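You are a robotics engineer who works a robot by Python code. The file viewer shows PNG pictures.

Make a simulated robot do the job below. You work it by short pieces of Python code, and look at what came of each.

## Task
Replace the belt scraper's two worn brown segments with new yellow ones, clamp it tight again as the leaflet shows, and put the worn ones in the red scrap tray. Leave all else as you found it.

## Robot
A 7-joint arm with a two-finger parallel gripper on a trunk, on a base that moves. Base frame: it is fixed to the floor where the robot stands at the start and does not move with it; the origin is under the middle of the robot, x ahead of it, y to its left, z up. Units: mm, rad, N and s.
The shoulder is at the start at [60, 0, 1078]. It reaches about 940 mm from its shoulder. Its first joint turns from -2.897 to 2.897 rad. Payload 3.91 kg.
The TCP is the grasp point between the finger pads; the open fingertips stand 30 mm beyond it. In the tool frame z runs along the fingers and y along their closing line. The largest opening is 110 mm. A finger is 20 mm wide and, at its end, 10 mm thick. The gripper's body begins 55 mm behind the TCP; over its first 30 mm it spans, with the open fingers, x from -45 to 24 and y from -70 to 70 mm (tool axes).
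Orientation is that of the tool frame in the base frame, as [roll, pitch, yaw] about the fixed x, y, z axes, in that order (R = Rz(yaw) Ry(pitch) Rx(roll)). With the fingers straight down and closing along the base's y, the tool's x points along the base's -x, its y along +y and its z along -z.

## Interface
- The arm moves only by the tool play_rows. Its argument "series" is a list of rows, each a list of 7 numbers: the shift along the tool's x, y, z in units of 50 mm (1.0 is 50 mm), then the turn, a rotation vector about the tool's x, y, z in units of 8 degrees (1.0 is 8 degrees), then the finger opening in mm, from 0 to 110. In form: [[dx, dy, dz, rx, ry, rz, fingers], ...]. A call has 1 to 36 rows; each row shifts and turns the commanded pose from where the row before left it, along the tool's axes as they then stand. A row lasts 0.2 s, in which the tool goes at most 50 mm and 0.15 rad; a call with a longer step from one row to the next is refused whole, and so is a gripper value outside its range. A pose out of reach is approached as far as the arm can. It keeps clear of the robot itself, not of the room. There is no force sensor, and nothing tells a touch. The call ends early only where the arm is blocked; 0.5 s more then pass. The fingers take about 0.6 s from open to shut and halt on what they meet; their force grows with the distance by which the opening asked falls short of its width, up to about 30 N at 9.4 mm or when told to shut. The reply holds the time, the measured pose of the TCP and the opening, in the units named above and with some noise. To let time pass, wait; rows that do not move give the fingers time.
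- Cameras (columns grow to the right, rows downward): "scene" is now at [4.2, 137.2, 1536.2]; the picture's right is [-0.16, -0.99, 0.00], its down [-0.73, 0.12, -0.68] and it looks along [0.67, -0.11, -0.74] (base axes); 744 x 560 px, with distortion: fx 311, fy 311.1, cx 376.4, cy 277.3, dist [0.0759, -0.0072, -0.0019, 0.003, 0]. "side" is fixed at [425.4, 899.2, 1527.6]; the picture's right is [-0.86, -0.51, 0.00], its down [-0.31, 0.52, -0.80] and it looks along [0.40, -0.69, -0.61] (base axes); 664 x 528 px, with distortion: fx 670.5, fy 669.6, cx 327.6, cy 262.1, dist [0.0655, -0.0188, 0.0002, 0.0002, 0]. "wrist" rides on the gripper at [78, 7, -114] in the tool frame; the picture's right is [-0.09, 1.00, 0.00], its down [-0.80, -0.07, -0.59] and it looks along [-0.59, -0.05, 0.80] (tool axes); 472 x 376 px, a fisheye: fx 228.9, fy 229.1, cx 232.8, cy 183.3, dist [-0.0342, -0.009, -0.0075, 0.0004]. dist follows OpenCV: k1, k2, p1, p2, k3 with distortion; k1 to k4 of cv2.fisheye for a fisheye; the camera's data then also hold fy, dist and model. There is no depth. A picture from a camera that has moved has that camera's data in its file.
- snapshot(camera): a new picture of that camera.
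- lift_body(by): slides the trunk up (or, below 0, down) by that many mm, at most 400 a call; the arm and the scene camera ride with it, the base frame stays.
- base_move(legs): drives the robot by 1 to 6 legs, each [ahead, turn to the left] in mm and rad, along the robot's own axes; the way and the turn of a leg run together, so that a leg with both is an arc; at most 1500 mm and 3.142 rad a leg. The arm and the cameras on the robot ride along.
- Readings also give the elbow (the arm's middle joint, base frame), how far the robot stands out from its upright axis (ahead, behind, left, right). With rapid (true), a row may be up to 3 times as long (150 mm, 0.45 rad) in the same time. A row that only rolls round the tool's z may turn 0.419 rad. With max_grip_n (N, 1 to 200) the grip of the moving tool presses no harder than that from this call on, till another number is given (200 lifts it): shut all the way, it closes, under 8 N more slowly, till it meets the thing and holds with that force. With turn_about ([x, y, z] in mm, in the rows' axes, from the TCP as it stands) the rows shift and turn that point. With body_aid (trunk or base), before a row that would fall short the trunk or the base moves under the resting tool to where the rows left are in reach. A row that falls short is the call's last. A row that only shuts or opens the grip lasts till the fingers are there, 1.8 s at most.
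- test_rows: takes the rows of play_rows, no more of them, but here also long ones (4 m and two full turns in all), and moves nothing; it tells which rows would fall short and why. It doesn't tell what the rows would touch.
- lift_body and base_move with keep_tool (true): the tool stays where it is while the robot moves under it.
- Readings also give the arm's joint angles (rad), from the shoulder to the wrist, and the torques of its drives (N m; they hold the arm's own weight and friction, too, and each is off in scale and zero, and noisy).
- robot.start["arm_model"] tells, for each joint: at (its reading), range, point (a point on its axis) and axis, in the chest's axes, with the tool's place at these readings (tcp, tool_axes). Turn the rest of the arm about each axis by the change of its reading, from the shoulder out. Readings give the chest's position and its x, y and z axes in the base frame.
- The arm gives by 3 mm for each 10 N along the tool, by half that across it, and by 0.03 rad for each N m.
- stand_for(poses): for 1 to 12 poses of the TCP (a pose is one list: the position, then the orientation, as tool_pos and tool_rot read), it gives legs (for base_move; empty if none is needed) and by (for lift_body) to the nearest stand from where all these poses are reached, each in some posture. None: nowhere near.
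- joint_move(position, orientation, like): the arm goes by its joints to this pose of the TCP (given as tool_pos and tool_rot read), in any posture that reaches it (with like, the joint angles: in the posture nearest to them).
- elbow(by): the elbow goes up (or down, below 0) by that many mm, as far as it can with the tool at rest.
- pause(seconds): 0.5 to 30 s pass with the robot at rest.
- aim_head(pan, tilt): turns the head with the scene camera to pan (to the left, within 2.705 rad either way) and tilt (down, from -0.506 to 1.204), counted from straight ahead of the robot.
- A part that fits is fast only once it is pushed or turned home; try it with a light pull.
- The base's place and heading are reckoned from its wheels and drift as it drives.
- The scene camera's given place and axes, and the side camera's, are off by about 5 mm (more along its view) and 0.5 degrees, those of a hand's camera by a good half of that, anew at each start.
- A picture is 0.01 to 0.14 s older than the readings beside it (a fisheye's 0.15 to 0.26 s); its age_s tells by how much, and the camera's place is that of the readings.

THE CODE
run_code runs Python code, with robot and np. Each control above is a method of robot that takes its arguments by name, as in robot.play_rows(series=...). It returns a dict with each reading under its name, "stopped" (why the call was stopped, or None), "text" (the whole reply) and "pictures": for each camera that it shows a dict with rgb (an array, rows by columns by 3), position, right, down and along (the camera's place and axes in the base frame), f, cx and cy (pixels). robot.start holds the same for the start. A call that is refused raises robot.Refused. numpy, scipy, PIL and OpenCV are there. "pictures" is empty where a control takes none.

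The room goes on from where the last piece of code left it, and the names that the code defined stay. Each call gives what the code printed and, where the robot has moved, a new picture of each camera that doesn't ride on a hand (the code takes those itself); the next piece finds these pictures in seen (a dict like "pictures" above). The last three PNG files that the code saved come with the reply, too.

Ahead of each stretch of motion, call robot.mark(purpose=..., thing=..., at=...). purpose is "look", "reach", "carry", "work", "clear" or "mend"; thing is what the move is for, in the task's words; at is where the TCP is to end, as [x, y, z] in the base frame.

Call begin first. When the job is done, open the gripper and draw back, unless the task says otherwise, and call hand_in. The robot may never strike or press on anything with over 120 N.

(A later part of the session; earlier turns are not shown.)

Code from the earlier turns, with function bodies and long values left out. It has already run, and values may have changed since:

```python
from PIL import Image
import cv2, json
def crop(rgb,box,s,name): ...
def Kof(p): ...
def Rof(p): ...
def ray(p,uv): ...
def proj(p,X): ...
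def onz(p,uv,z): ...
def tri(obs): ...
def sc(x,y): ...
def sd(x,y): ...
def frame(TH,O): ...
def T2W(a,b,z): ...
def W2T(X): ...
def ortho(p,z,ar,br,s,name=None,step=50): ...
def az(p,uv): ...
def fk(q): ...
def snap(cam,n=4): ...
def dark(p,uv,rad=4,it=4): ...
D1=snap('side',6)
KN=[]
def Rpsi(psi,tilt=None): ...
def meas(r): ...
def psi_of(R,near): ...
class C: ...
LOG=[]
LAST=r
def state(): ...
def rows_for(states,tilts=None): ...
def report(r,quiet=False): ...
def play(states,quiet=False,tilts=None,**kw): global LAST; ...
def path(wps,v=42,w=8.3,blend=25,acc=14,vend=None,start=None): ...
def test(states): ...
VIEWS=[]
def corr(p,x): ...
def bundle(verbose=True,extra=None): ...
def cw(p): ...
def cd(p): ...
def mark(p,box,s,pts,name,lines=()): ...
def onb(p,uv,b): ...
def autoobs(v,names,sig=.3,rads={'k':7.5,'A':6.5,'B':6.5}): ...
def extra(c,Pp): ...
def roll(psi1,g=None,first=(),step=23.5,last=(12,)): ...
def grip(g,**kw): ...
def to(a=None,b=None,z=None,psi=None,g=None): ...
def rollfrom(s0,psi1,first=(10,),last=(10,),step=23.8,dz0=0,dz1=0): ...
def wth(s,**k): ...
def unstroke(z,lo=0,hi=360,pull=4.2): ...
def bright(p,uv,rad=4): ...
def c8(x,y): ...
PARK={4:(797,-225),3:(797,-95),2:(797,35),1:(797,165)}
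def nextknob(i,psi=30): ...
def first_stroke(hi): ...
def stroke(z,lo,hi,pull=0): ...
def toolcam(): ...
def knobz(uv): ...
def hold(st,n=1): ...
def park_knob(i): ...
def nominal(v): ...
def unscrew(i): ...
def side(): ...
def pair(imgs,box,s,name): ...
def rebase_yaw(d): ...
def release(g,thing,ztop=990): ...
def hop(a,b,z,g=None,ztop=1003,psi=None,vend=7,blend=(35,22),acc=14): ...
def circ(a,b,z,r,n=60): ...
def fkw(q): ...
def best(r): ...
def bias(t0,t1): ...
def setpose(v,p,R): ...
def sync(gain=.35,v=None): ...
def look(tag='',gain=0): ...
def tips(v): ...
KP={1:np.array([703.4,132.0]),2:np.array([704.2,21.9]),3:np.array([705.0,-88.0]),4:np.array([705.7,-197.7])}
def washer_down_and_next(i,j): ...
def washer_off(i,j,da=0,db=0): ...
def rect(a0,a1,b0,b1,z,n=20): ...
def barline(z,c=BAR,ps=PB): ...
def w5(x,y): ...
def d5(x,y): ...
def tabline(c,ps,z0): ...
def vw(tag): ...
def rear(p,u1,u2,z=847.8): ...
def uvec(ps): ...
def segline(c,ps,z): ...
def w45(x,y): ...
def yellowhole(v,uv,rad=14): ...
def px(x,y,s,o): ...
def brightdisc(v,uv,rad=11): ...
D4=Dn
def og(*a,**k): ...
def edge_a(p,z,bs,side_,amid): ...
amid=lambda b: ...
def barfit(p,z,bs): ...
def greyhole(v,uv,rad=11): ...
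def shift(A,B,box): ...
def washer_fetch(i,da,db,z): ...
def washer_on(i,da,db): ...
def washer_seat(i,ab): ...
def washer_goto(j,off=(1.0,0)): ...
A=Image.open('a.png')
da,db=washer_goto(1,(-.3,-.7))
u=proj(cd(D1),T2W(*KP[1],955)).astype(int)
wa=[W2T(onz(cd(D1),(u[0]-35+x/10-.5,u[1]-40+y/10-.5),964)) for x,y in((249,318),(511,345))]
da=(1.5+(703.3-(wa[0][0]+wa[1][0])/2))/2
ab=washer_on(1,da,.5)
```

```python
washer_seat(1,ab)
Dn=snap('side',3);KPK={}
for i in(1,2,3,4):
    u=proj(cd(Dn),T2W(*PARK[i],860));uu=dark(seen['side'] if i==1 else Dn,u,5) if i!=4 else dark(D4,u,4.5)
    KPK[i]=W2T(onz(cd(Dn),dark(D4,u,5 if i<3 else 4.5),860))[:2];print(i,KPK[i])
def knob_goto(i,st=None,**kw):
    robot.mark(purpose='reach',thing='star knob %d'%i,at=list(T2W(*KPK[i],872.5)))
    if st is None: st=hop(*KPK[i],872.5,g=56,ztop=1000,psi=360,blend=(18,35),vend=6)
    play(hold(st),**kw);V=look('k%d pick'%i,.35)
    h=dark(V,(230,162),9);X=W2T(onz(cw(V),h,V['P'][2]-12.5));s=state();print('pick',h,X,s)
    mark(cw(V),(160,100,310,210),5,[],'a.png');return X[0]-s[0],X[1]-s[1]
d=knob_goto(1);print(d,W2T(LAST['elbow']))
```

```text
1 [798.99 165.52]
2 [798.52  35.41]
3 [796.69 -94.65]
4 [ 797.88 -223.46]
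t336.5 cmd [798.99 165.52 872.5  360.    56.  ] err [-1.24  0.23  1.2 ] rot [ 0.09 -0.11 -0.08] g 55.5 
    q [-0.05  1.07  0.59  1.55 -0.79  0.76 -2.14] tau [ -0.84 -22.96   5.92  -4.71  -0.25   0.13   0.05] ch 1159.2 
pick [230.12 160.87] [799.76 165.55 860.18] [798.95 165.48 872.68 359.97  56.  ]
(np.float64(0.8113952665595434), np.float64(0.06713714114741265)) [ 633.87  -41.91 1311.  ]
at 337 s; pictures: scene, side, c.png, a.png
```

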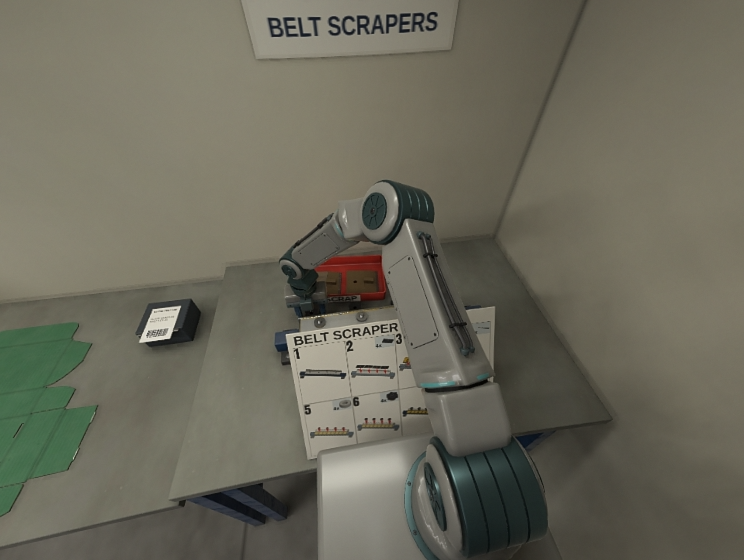

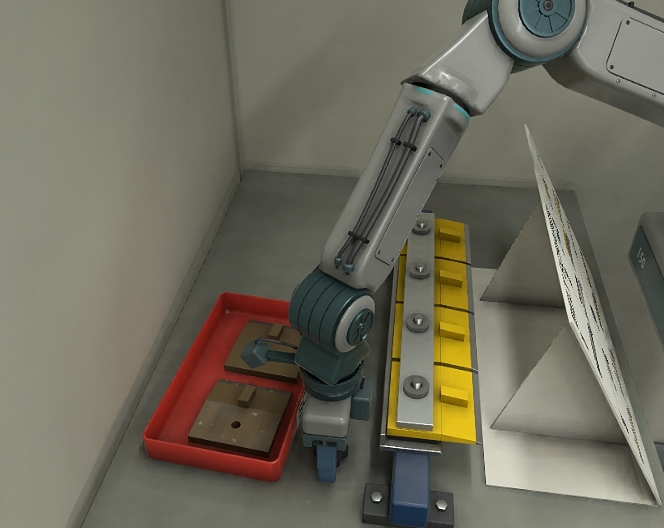

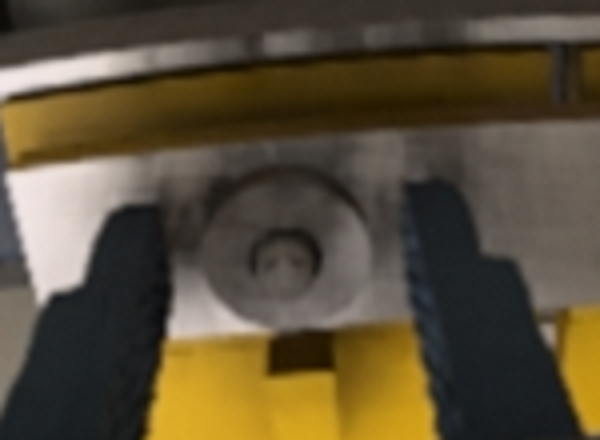

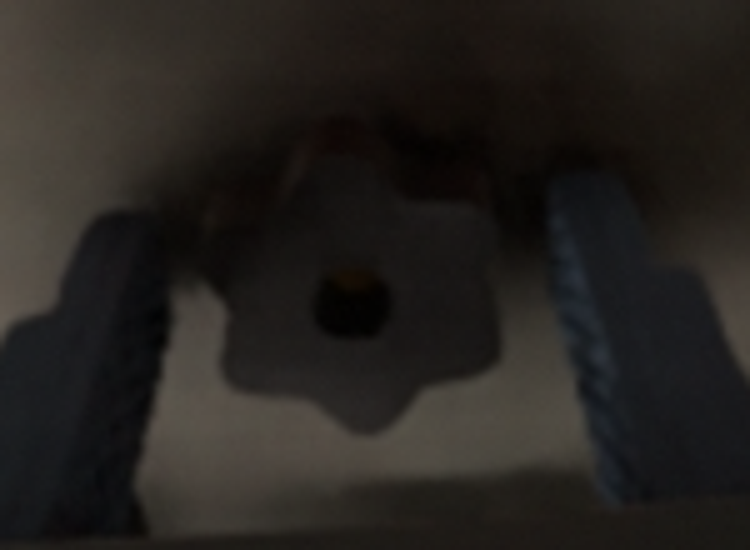

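```python
STUD={1:np.array([702.9,132.2]),2:np.array([704.7,22.3]),3:np.array([705.5,-87.8]),4:np.array([706.2,-197.6])}
def knob_fetch(i,da,db):
    s=state();s1=to(s[0]+da,s[1]+db,872.3,360,48);play([s1,s1,wth(s1,g=0)],quiet=True);assert 37<LAST['gripper_width']<40.5
    robot.mark(purpose='carry',thing='star knob %d'%i,at=list(T2W(*STUD[i],986)))
    s=state();st=path([[s[0],s[1],1006,360,0],[*STUD[i],1008,360,0],[*STUD[i],993,360,0]],blend=[35,12],acc=11,vend=6)
    play(hold(st));V=look('k%d hover'%i,.35);h=dark(V,(230,162),9)
    print(state(),'hole',h,knobz(h),W2T(onz(cw(V),h,V['P'][2]-12.3)),'g',LAST['gripper_width'])
    Vr=vw('w%d seated'%i);A=og(cw(Vr),935,(670,750),(STUD[i][1]-70,STUD[i][1]+70),7,step=10);Bm=og(cw(V),935,(670,750),(STUD[i][1]-70,STUD[i][1]+70),7,step=10)
    o=Image.new('RGB',(A.width,A.height*2));o.paste(A,(0,0));o.paste(Bm,(0,A.height));o.save('a.png')
    Dn=snap('side',3);u=proj(cd(Dn),T2W(*KP[i],965)).astype(int);mark(cd(Dn),(u[0]-35,u[1]-35,u[0]+35,u[1]+35),10,[],'b.png',[circ(*KP[i],V['P'][2]-12.3,22.3),circ(*KP[i],945.4,15)])
    return V
V=knob_fetch(1,1.0,0)
```

```text
t340.4 cmd [702.9 132.2 993.  360.    0. ] err [-0.47  0.23  0.  ] rot [ 0.09 -0.11  0.03] g 38.4 
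    q [ 0.11  0.7   0.75  1.96 -0.7   0.76 -2.08] tau [ -0.67 -17.18   5.11  -4.64  -0.27   0.07   0.06] ch 1159.9 
[702.95 132.23 992.79 360.     0.  ] hole [230.41 163.92] [0.   0.07 9.97] [701.55 132.31 980.49] g 38.4
at 340 s; pictures: scene, side, a.png, b.png
```

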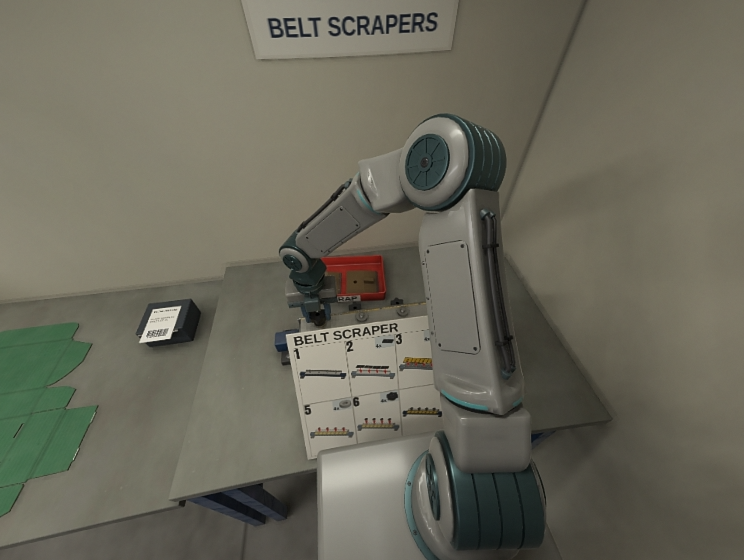

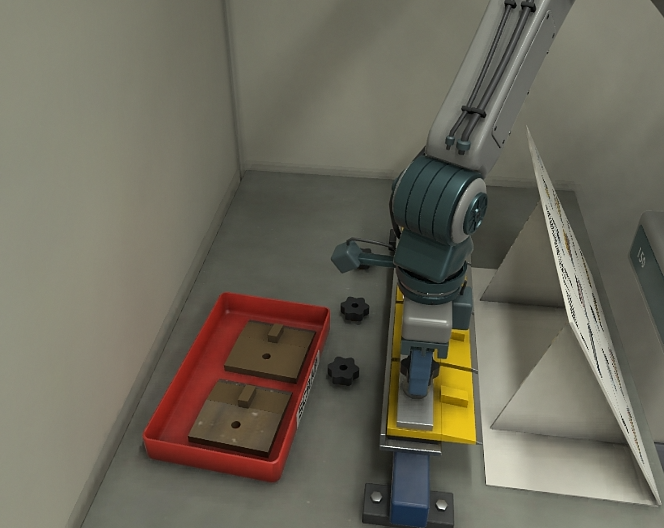

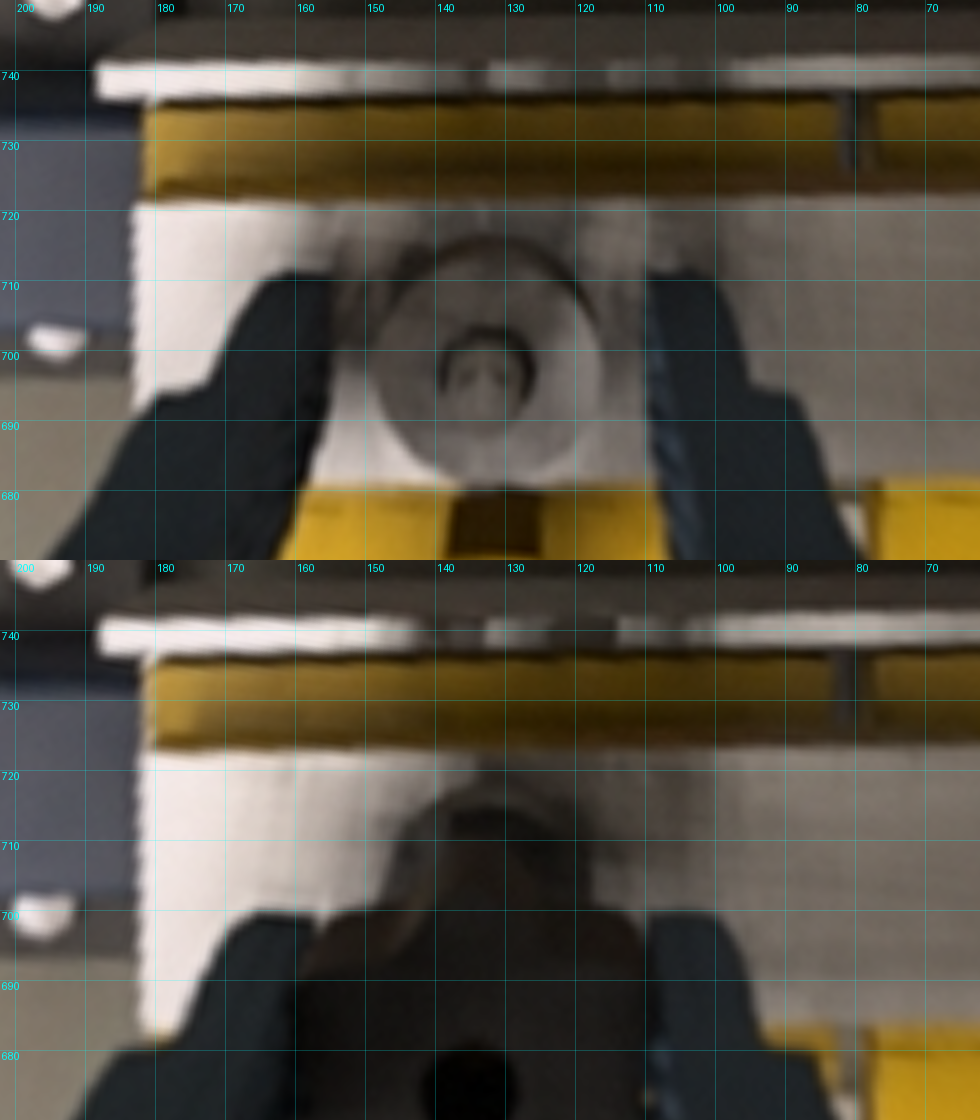

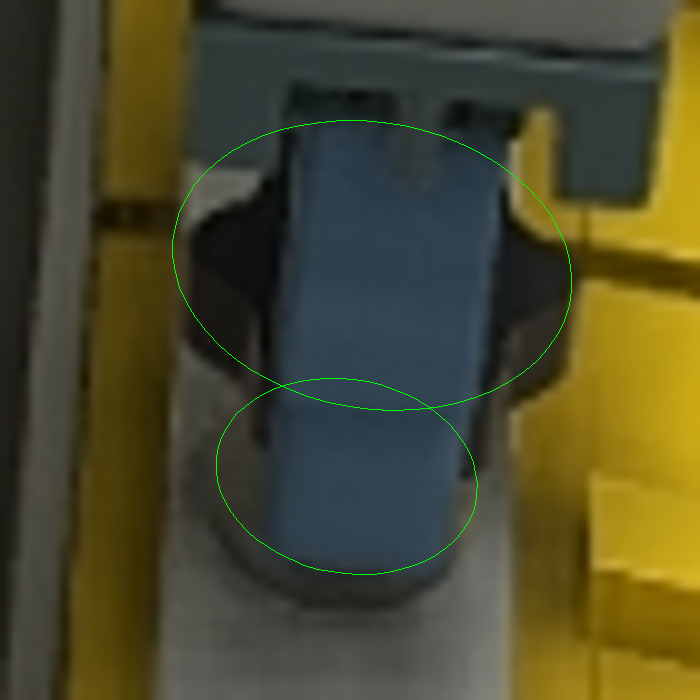

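```python
def sidepix(i,x,y):
    u=proj(cd(D1),T2W(*KP[i],965)).astype(int);return (u[0]-35+x/10-.5,u[1]-35+y/10-.5)
def knob_side(i,l,r,fl,fr):
    K=[W2T(onb(cd(D1),sidepix(i,*p),KP[i][1])) for p in(l,r)];F=[W2T(onb(cd(D1),sidepix(i,*p),KP[i][1]+29.5)) for p in(fl,fr)]
    print(K,F,'knob a',(K[0][0]+K[1][0])/2,'finger a',(F[0][0]+F[1][0])/2,'stud',W2T(onz(cd(D1),KN[i-1][2],967.4))[0])
knob_side(1,(190,245),(577,280),(266,520),(452,540))
```

```text
[array([723.75, 132.  , 980.2 ]), array([680.62, 132.  , 981.03])] [array([713.18, 161.5 , 968.94]), array([692.87, 161.5 , 968.98])] knob a 702.1851143114759 finger a 703.0261768915864 stud 703.3230754406327
at 340 s; pictures: none, as the robot has not moved
```

```python
def start_thread(i,da,db,xoff,kz,psi1=60):
    s=state();ax=np.array([s[0]+da+xoff,s[1]+db]);zc=973.7+kz
    def at(ps,z): return np.r_[ax-xoff*uvec(ps),z,ps,0]
    robot.mark(purpose='work',thing='star knob %d'%i,at=list(T2W(*ax,zc-6)))
    play([at(360,z) for z in(990,987,zc-.3,zc-1.6,zc-1.6)]);V=look('k%d set'%i);print(dark(V,(230,162),9))
    d=np.cumsum(np.r_[5,10,14,[1]*0]);rest=360-psi1-d[-1]-10;n=int(np.ceil(rest/19));d=np.r_[d,d[-1]+rest/n*np.arange(1,n+1),360-psi1]
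    play([at(360-x,zc-1.6-1.5*x/360) for x in d],rapid=True)
    zz=state()[2];play([at(psi1,zz+5.5),at(psi1,zz+5.5)]);V=look('k%d pull'%i);print(dark(V,(230,162),9))
    return ax
AX1=start_thread(1,1.3,0,-.85,11.0)
mark(cw(VIEWS[-1]),(130,70,350,220),4,[],'a.png');crop(side()['rgb'],(380,330,470,420),8,'b.png')
```

```text
t341.5 cmd [704.25 132.23 983.1  360.     0.  ] err [-0.35 -0.42  4.1 ] rot [ 0.09 -0.11 -0.08] g 38.4 
    q [ 0.1   0.71  0.74  1.96 -0.71  0.74 -2.07] tau [ -0.53 -14.02   4.37  -3.6   -0.14   0.04  -0.02] ch 1159.6 
[230.34 163.74]
t345.5 cmd [703.83 132.97 981.85  60.     0.  ] err [-0.18  0.04  3.85] rot [ 0.14 -0.11  0.31] g 38.4 
    q [-0.91  0.65 -0.56  1.96  0.54  0.68  2.1 ] tau [ -0.92 -14.2   -1.87  -4.03  -0.02   0.05   0.06] ch 1159.5 
t346.0 cmd [703.83 132.97 987.35  60.     0.  ] err [-0.28  0.08 -1.65] rot [ 0.09 -0.08  0.31] g 38.4 
    q [-0.92  0.65 -0.56  1.96  0.54  0.68  2.11] tau [ -0.79 -19.1   -1.9   -5.32   0.05   0.68   0.07] ch 1157.9 
[230.34 163.96]
at 346 s; pictures: scene, side, a.png, b.png
```

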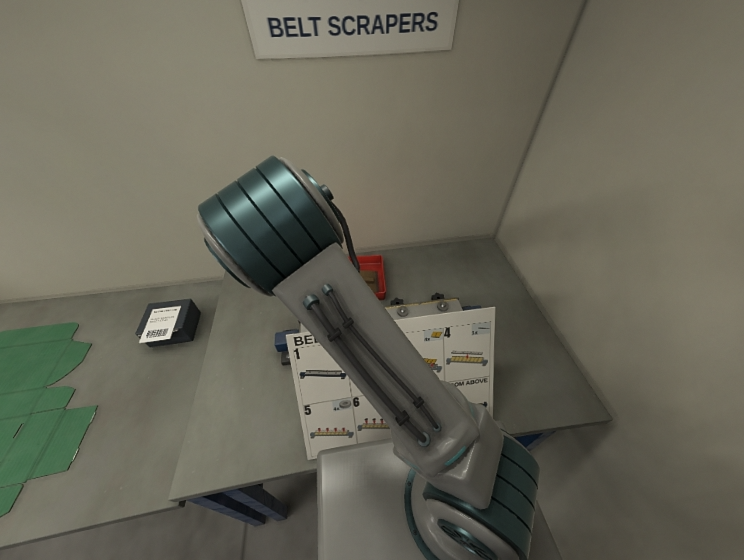

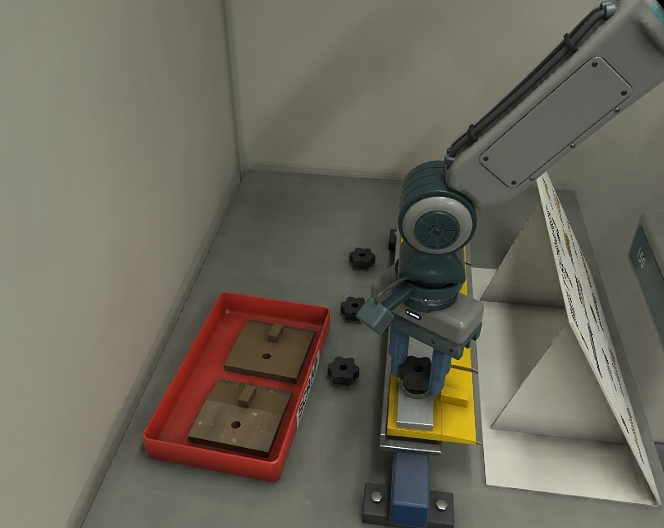

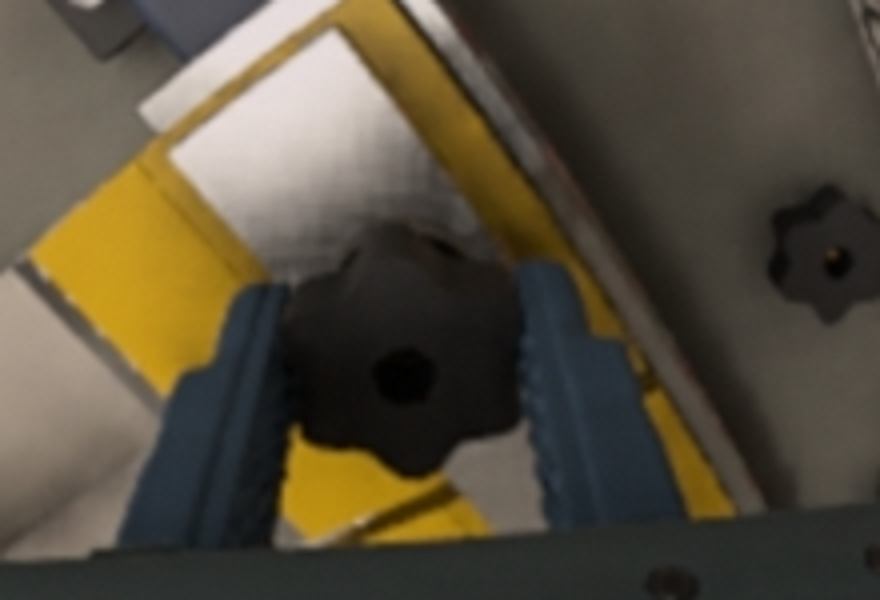

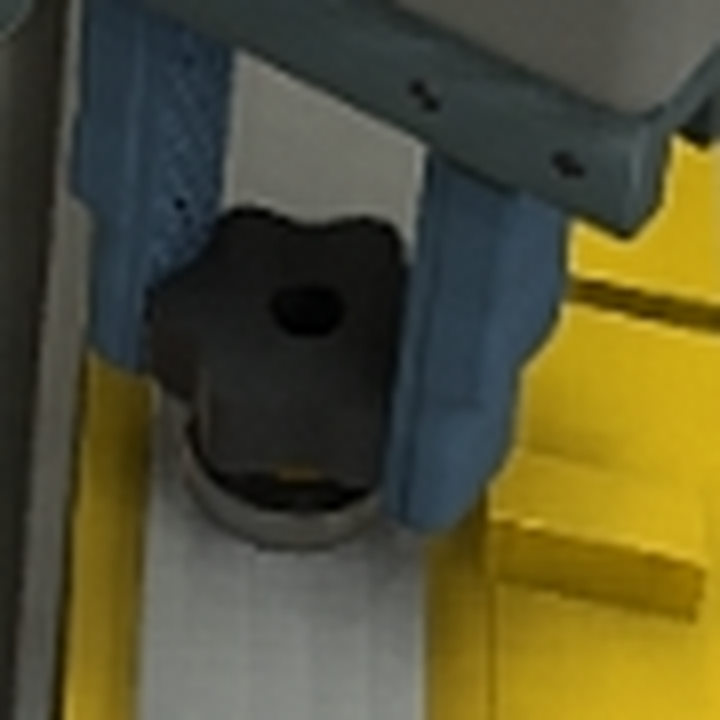

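```python
def knob_h(i):
    Dn=snap('side',3);u=dark(Dn,KN[i-1][2]+[0,-1],[5.5,5.5,5,4.5][i-1]+.5);u0=KN[i-1][2];b=W2T(onz(cd(D1),u0,967.4))[1]
    return W2T(onb(cd(D1),u,b))[2]-967.4
def back_up(ax,z,hi,g=56):
    s=state();pre=[]
    if LOG[-1]['e'][2]<-1: pre=[wth(s,z=s[2]+LOG[-1]['e'][2])];s=pre[0]
    s1=wth(s,g=g);back=rollfrom(s1,hi,first=(12,),last=(8,),dz1=z-s1[2]);back[-1,:2]=ax
    play(np.vstack(pre+[s1,back,back[-1]]),quiet=True);V=look('back',.25);h=dark(V,(230,162),9);return h
def run_down(lo):
    s2=to(g=0);fw=rollfrom(s2,lo,first=(8,),last=(8,),dz0=-.7,dz1=-.4);play(np.vstack([[s2],fw]))
print('height',knob_h(1))
z=984.0
for k in range(3):
    h=back_up(AX1,z,360);run_down(60);z-=1.25;print(h,'height',knob_h(1))
```

```text
height 4.703004341688143
t353.5 cmd [703.3  132.19 982.95  60.     0.  ] err [ 0.09 -1.35 -0.25] rot [-0.   -0.24 -0.21] g 38.4 
    q [-0.91  0.65 -0.56  1.97  0.54  0.67  2.11] tau [ -1.76 -16.97  -1.84  -4.16   0.03   0.72   0.06] ch 1158.2 
[229.82 162.69] height 3.21509314219918
t360.9 cmd [703.34 132.07 981.71  60.     0.  ] err [ 0.83 -0.15 -0.01] rot [-0.02 -0.16 -0.09] g 38.4 
    q [-0.91  0.65 -0.56  1.97  0.55  0.67  2.11] tau [ -1.33 -18.09  -2.02  -4.8    0.01   0.11   0.08] ch 1158.8 
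[230.65 162.54] height 2.3690499060274988
t368.4 cmd [703.23 132.41 980.6   60.     0.  ] err [-0.65 -0.91  0.8 ] rot [ 0.05 -0.26 -0.32] g 38.3 
    q [-0.9   0.65 -0.55  1.97  0.54  0.67  2.12] tau [ -2.19 -17.77  -1.43  -5.69   0.41  -0.08   0.04] ch 1158.8 
[230.71 162.2 ] height 1.1569494528715722
at 368 s; pictures: scene, side
```

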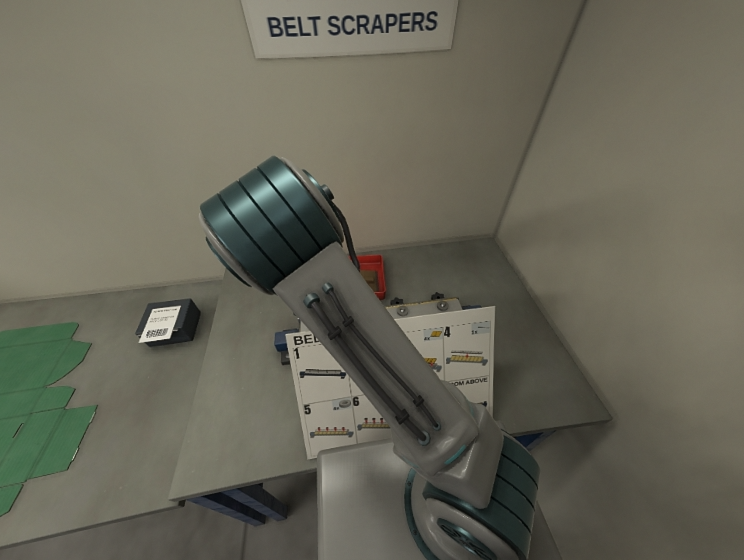

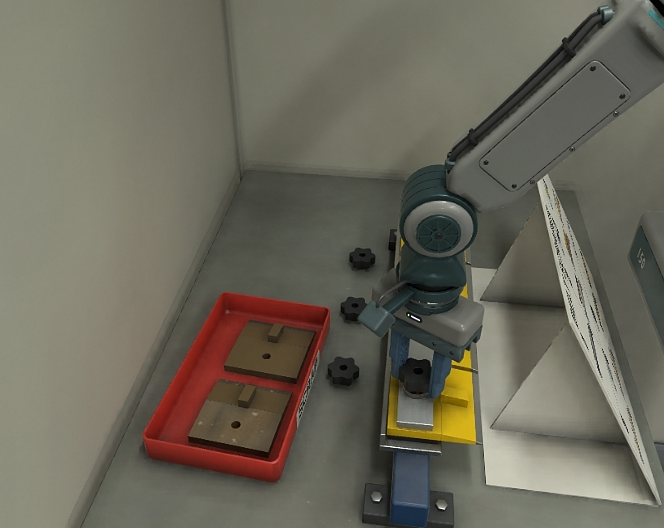

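```python
h=back_up(AX1,980.3,360);print(h)
s2=to(g=0);play(np.vstack([[s2],rollfrom(s2,190,first=(8,),last=(8,),dz0=-.7)]))
def nudge(d):
    s=state();n=max(1,int(np.ceil(abs(d)/8)));play([wth(s,psi=s[3]+d*(k+1)/n) for k in range(n)],quiet=True);L=LOG[-1]
    print('psi %.0f lag %.2f tau7 %.2f g %.1f'%(state()[3],L['w'][2],L['tau'][6],L['g']));return L
for k in range(8):
    L=nudge(-16)
    if L['w'][2]>.7 or abs(L['tau'][6])>.3 or L['g']>39.2: break
V=look('tight?');mark(cw(V),(150,90,320,210),5,[],'a.png')
```

```text
[230.01 163.82]
t374.9 cmd [703.31 132.33 979.51 190.     0.  ] err [ 1.47  0.53 -0.71] rot [ 0.19  0.09 -0.25] g 38.1 
    q [-0.46  0.59  0.01  1.96  0.    0.59  0.3 ] tau [ -0.65 -19.3    0.24  -4.35  -0.13   0.65   0.1 ] ch 1159.2 
psi 174 lag -0.41 tau7 0.00 g 38.1
psi 158 lag -0.16 tau7 0.03 g 38.1
psi 142 lag 0.07 tau7 0.20 g 38.1
psi 126 lag 0.14 tau7 0.13 g 38.1
psi 110 lag 0.15 tau7 0.25 g 38.1
psi 94 lag 0.40 tau7 0.27 g 38.1
psi 78 lag 0.41 tau7 0.26 g 38.1
psi 62 lag 0.14 tau7 0.21 g 38.1
at 382 s; pictures: scene, side, a.png
```

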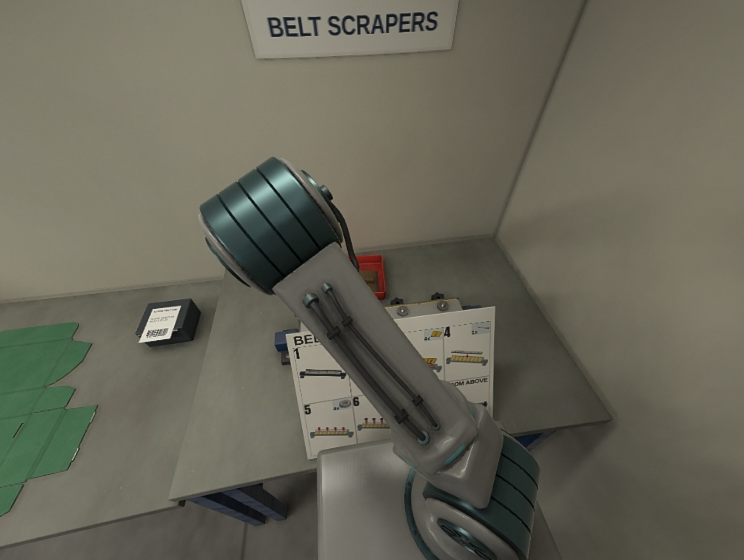

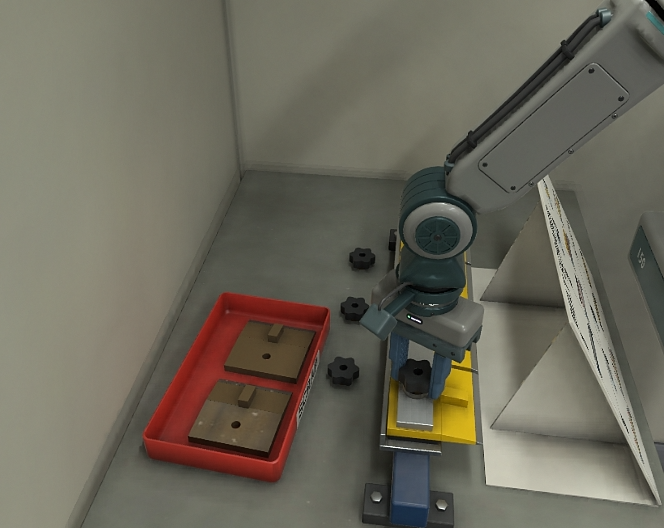

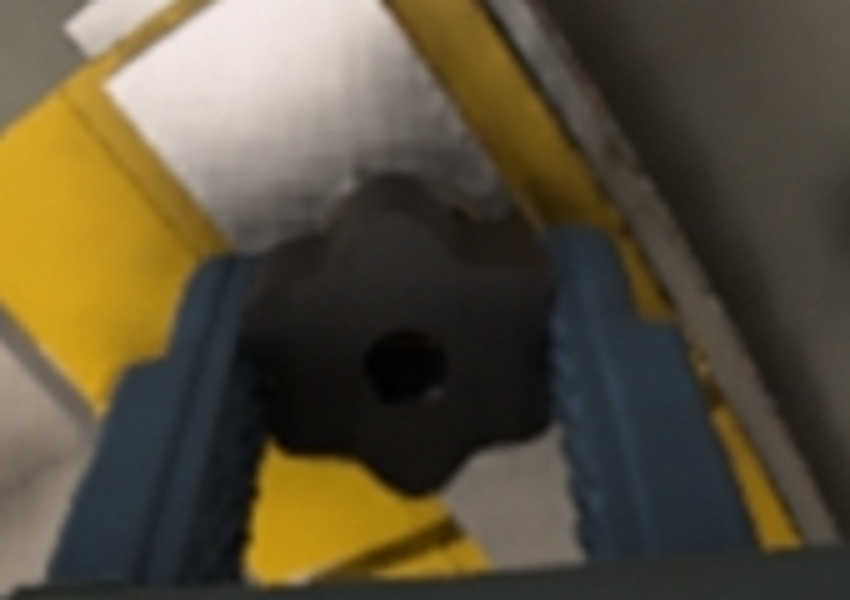

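```python
print('height',knob_h(1))
for k in range(3):
    L=nudge(-14)
    if L['w'][2]>1.2 or abs(L['tau'][6])>.6 or L['g']>39.2: break
print(L['q'],'height',knob_h(1))
V=look('tight?');mark(cw(V),(150,90,320,210),5,[],'a.png')
```

```text
height -0.027806852161120332
psi 48 lag 0.68 tau7 0.43 g 38.1
psi 34 lag 0.70 tau7 0.48 g 38.1
psi 20 lag 0.72 tau7 0.50 g 38.1
[-1.03  0.72 -0.72  1.97  0.71  0.73  2.66] height 0.15093202088542057
at 384 s; pictures: scene, side, a.png
```

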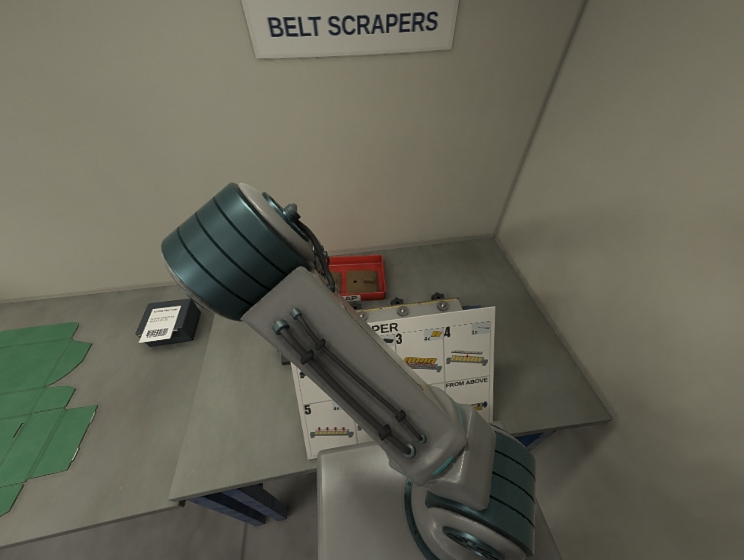

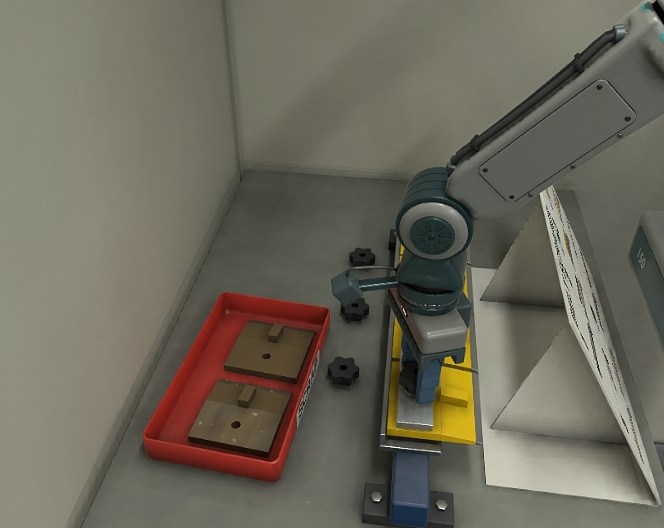

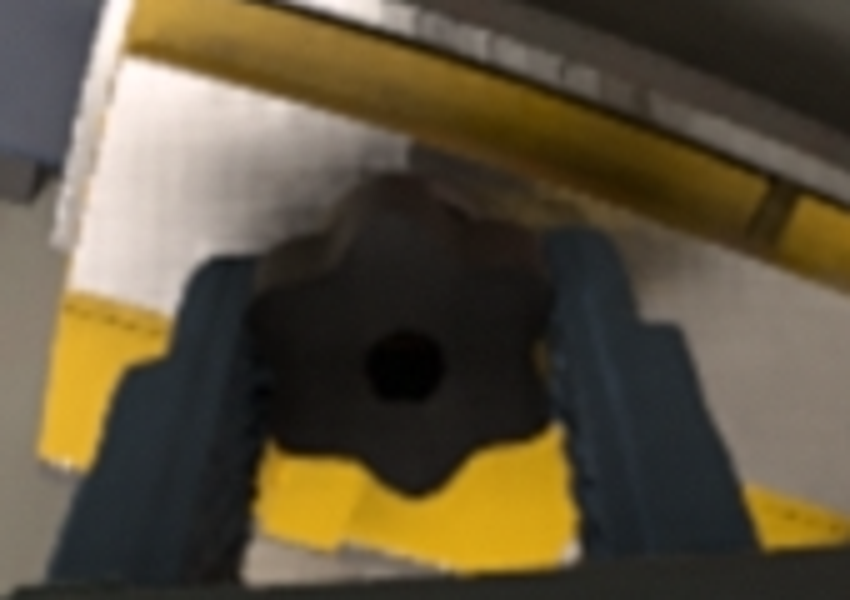

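```python
h=back_up(AX1,979.3,200);print(h)
grip(0,quiet=True)
for k in range(10):
    L=nudge(-16)
    if L['w'][2]>2.0 or abs(L['tau'][6])>1.0 or L['g']>39.0: break
print(L['q'],'height',knob_h(1))
V=look('tight?');mark(cw(V),(150,90,320,210),5,[],'a.png')
```

```text
[230.95 162.83]
psi 184 lag 1.88 tau7 1.04 g 39.5
[-0.48  0.59 -0.01  1.97  0.01  0.59  0.37] height -0.9425224810436248
at 389 s; pictures: scene, side, a.png
```

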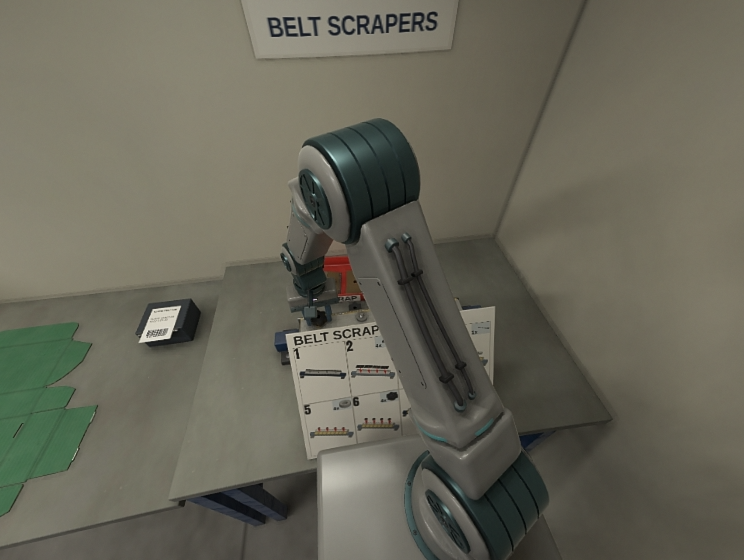

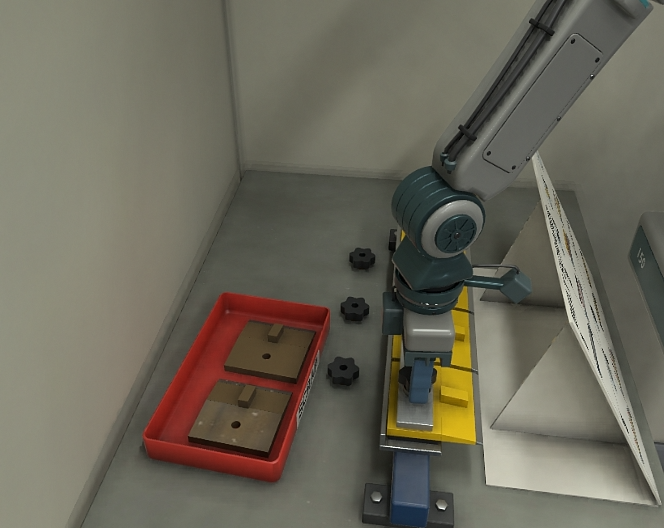

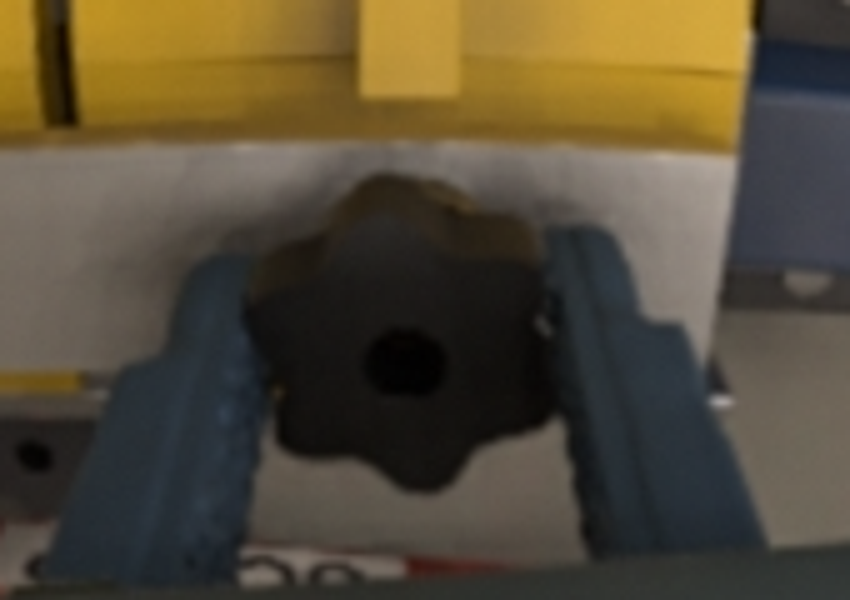

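```python
def knob_angle(v):
    # lobe phase of the knob in the tool frame, from its outline on the side away from the camera
    tc=toolcam();h=dark(v,(230,163),9);kz=knobz(h);g=np.asarray(v['rgb'],np.float32).mean(2)
    th=np.radians(np.arange(180-48,180+48.1,1.5));rr=np.arange(13,26,.1);R=[]
    for t in th:
        X=np.c_[rr*np.cos(t),rr*np.sin(t)+kz[1],np.full(len(rr),kz[2])];uv=proj(tc,X).astype(np.float32)
        pr=np.log(cv2.remap(g,uv[None,:,0],uv[None,:,1],cv2.INTER_CUBIC)[0]+5);d=np.abs(np.convolve(np.gradient(pr),np.ones(9)/9,'same'));R.append(rr[np.argmax(d[5:-5])+5])
    A=np.c_[np.ones(len(th)),np.cos(6*th),np.sin(6*th),np.sin(th),np.cos(th)];c=np.linalg.lstsq(A,np.array(R),rcond=None)[0]
    return np.degrees(np.arctan2(c[2],c[1]))/6
vs=[v for v in VIEWS if v['tag']=='tight?'];print([knob_angle(v) for v in vs])
L=nudge(-6);V=look('tight?');print(knob_angle(V));mark(cw(V),(150,90,320,210),5,[],'a.png')
```

```text
[np.float64(-1.2288282640071861), np.float64(0.2858779209053439), np.float64(-2.974154966395901)]
psi 178 lag 1.98 tau7 1.01 g 40.5
-9.218154487610738
at 389 s; pictures: scene, side, a.png
```

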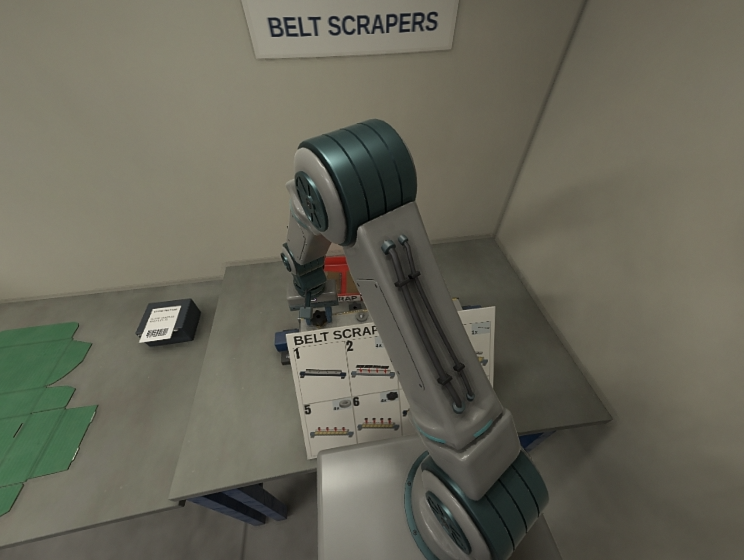

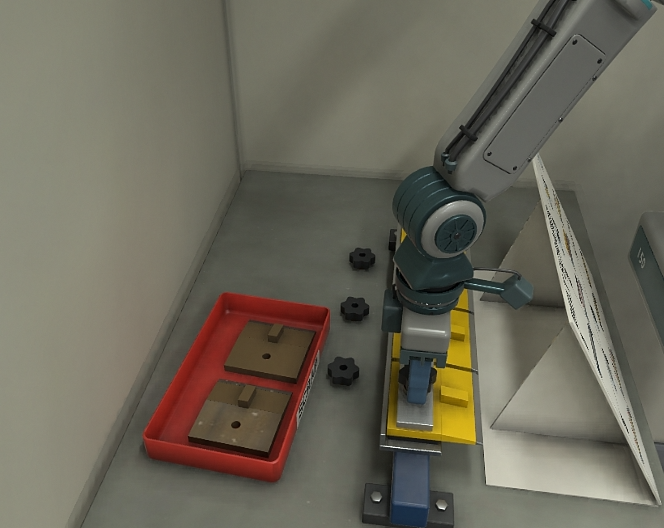

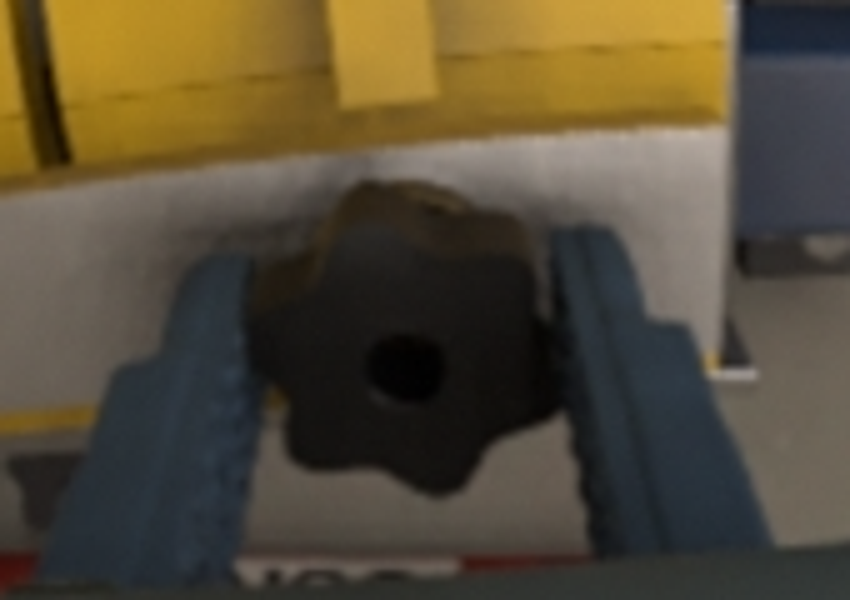

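```python
def to_parked_knob(j):
    release(56,'star knob');s=state();a,b=KPK[j];p0=s[3]
    st=path([[s[0],s[1],1022,p0,56],[s[0]*.1+a*.9,s[1]*.1+b*.9,1022,p0+.85*(360-p0),56],[a,b,965,360,56],[a,b,872.5,360,56]],v=42,w=8.3 if p0>170 else 17,blend=[14,40,15],vend=6)
    print(len(st));test(st)
    return knob_goto(j,st,**({} if p0>170 else {'rapid':True}))
d=to_parked_knob(2);print(d)
A=Image.open('a.png');A.load();A.save('c.png')
assert abs(d[0])<3 and abs(d[1])<3
V=knob_fetch(2,d[0]*.5,d[1])
```

```text
30
every row is in reach
t396.2 cmd [798.52  35.41 872.5  360.    56.  ] err [ 0.04 -0.95  0.7 ] rot [-0.21 -0.4   0.03] g 55.8 
    q [ 0.15  0.98  0.52  1.74 -0.77  0.64 -2.32] tau [ -0.85 -21.96   4.76  -3.89  -0.25   0.09   0.08] ch 1160.2 
pick [230.95 162.94] [797.87  34.84 859.98] [798.66  35.2  872.48 360.01  56.  ]
(np.float64(-0.7880349059743139), np.float64(-0.3540936478794947))
t400.5 cmd [704.7  22.3 993.  360.    0. ] err [ 0.25 -0.65 -0.5 ] rot [-0.15  0.06  0.03] g 38.3 
    q [ 0.32  0.61  0.69  2.09 -0.63  0.67 -2.34] tau [ -0.88 -15.66   4.22  -4.38  -0.24   0.05   0.05] ch 1160.2 
[704.92  22.27 992.89 360.02   0.  ] hole [230.18 162.42] [-0.   -0.09 11.87] [704.65  22.38 980.59] g 38.3
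at 401 s; pictures: scene, side, c.png, a.png, b.png
```

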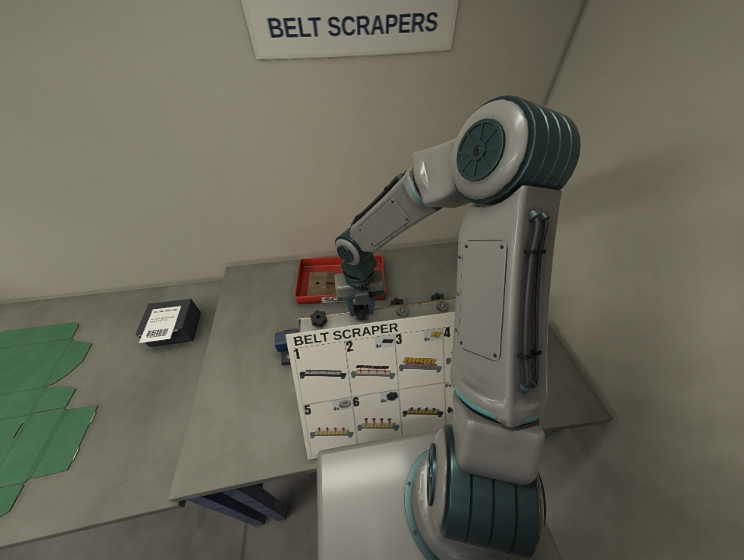

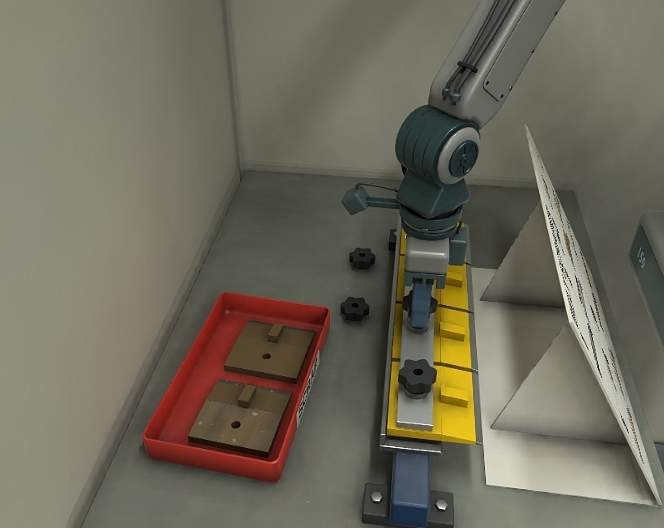

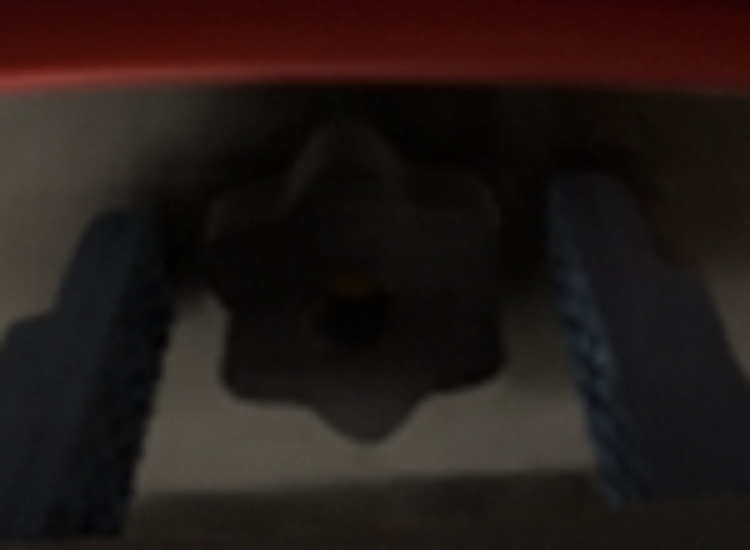

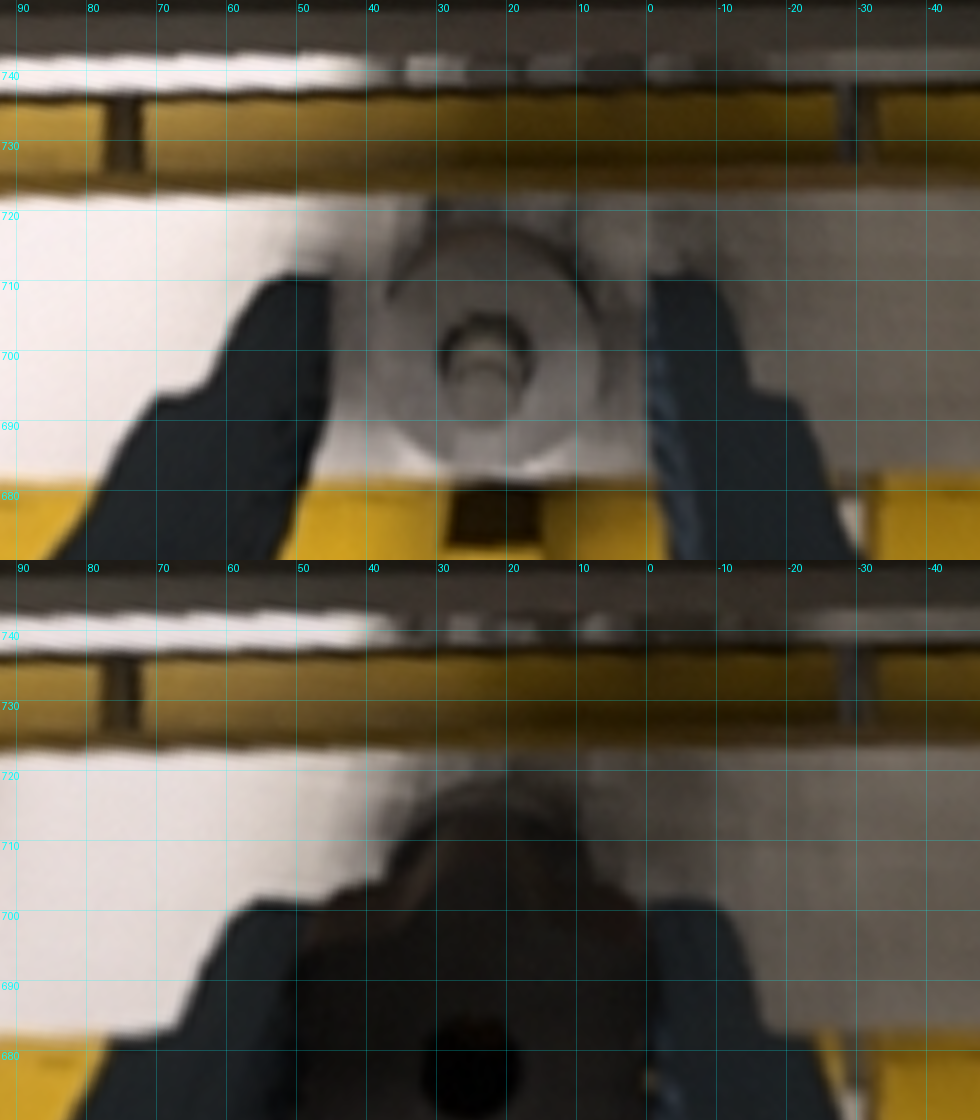

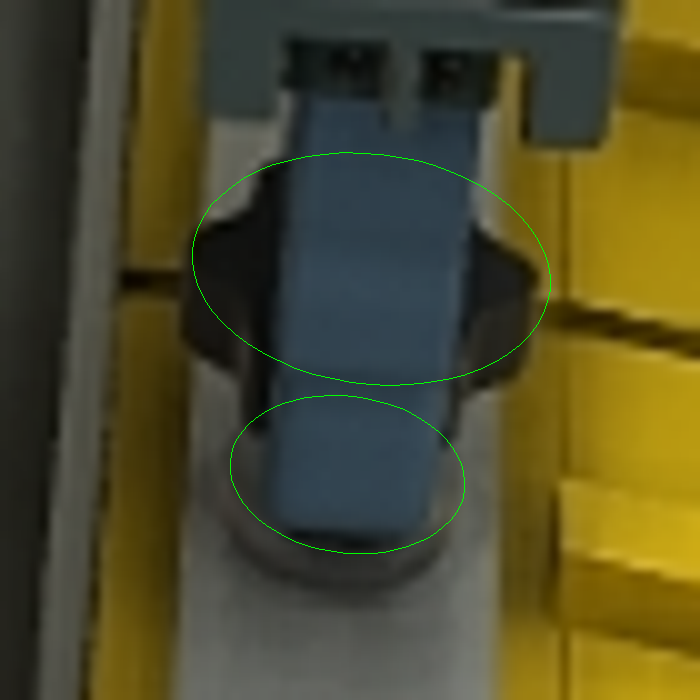

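```python
knob_side(2,(186,250),(540,283),(266,500),(428,515))
def start_thread(i,da,db,xoff,psi1,zc=986.6):
    s=state();ax=np.array([s[0]+da+xoff,s[1]+db])
    def at(ps,z): return np.r_[ax-xoff*uvec(ps),z,ps,0]
    robot.mark(purpose='work',thing='star knob %d'%i,at=list(T2W(*ax,980)))
    play([at(360,z) for z in(990,987.5,zc-1,zc-2.3,zc-2.3)]);z0=state()[2]+LOG[-1]['e'][2]
    assert 0.6<LOG[-1]['e'][2]<4.5
    d=np.cumsum([5,10,14]);rest=360-psi1-d[-1]-10;n=int(np.ceil(rest/19));d=np.r_[d,d[-1]+rest/n*np.arange(1,n+1),360-psi1]
    play([at(360-x,zc-2.3-1.5*x/360) for x in d],rapid=True);z1=state()[2]+LOG[-1]['e'][2]
    play([at(psi1,z1+3)]*2);print('z',z0,z1,state()[2]+LOG[-1]['e'][2],'height',knob_h(i))
    return ax
AX2=start_thread(2,-.6,0,0,30)
crop(side()['rgb'],(380,270,470,360),8,'b.png')
```

```text
[array([727.31,  21.9 , 980.53]), array([683.18,  21.9 , 980.46])] [array([715.04,  51.4 , 966.42]), array([695.21,  51.4 , 966.53])] knob a 705.2429277924693 finger a 705.1265813537113 stud 704.0883699188644
t401.6 cmd [704.32  22.27 984.3  360.     0.  ] err [-0.52 -0.02  0.8 ] rot [-0.15 -0.    0.03] g 38.3 
    q [ 0.31  0.62  0.68  2.09 -0.65  0.65 -2.33] tau [  0.05 -13.52   2.94  -3.38  -0.36   0.26  -0.02] ch 1160.3 
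t406.1 cmd [704.32  22.27 982.93  30.     0.  ] err [ 0.53 -0.36  1.57] rot [-0.13 -0.07 -0.  ] g 38.3 
    q [-0.87  0.66 -0.78  2.09  0.74  0.68  2.21] tau [ -0.82 -13.62  -3.27  -3.65  -0.03   0.08   0.08] ch 1159.0 
t406.5 cmd [704.32  22.27 987.5   30.     0.  ] err [ 0.53 -0.36 -3.  ] rot [-0.13 -0.07 -0.  ] g 38.3 
    q [-0.87  0.66 -0.78  2.1   0.74  0.68  2.21] tau [ -0.95 -19.24  -4.93  -5.86  -0.26   0.17   0.12] ch 1158.7 
z 985.1 984.5 984.5 height 5.782568309027738
at 407 s; pictures: scene, side, b.png
```

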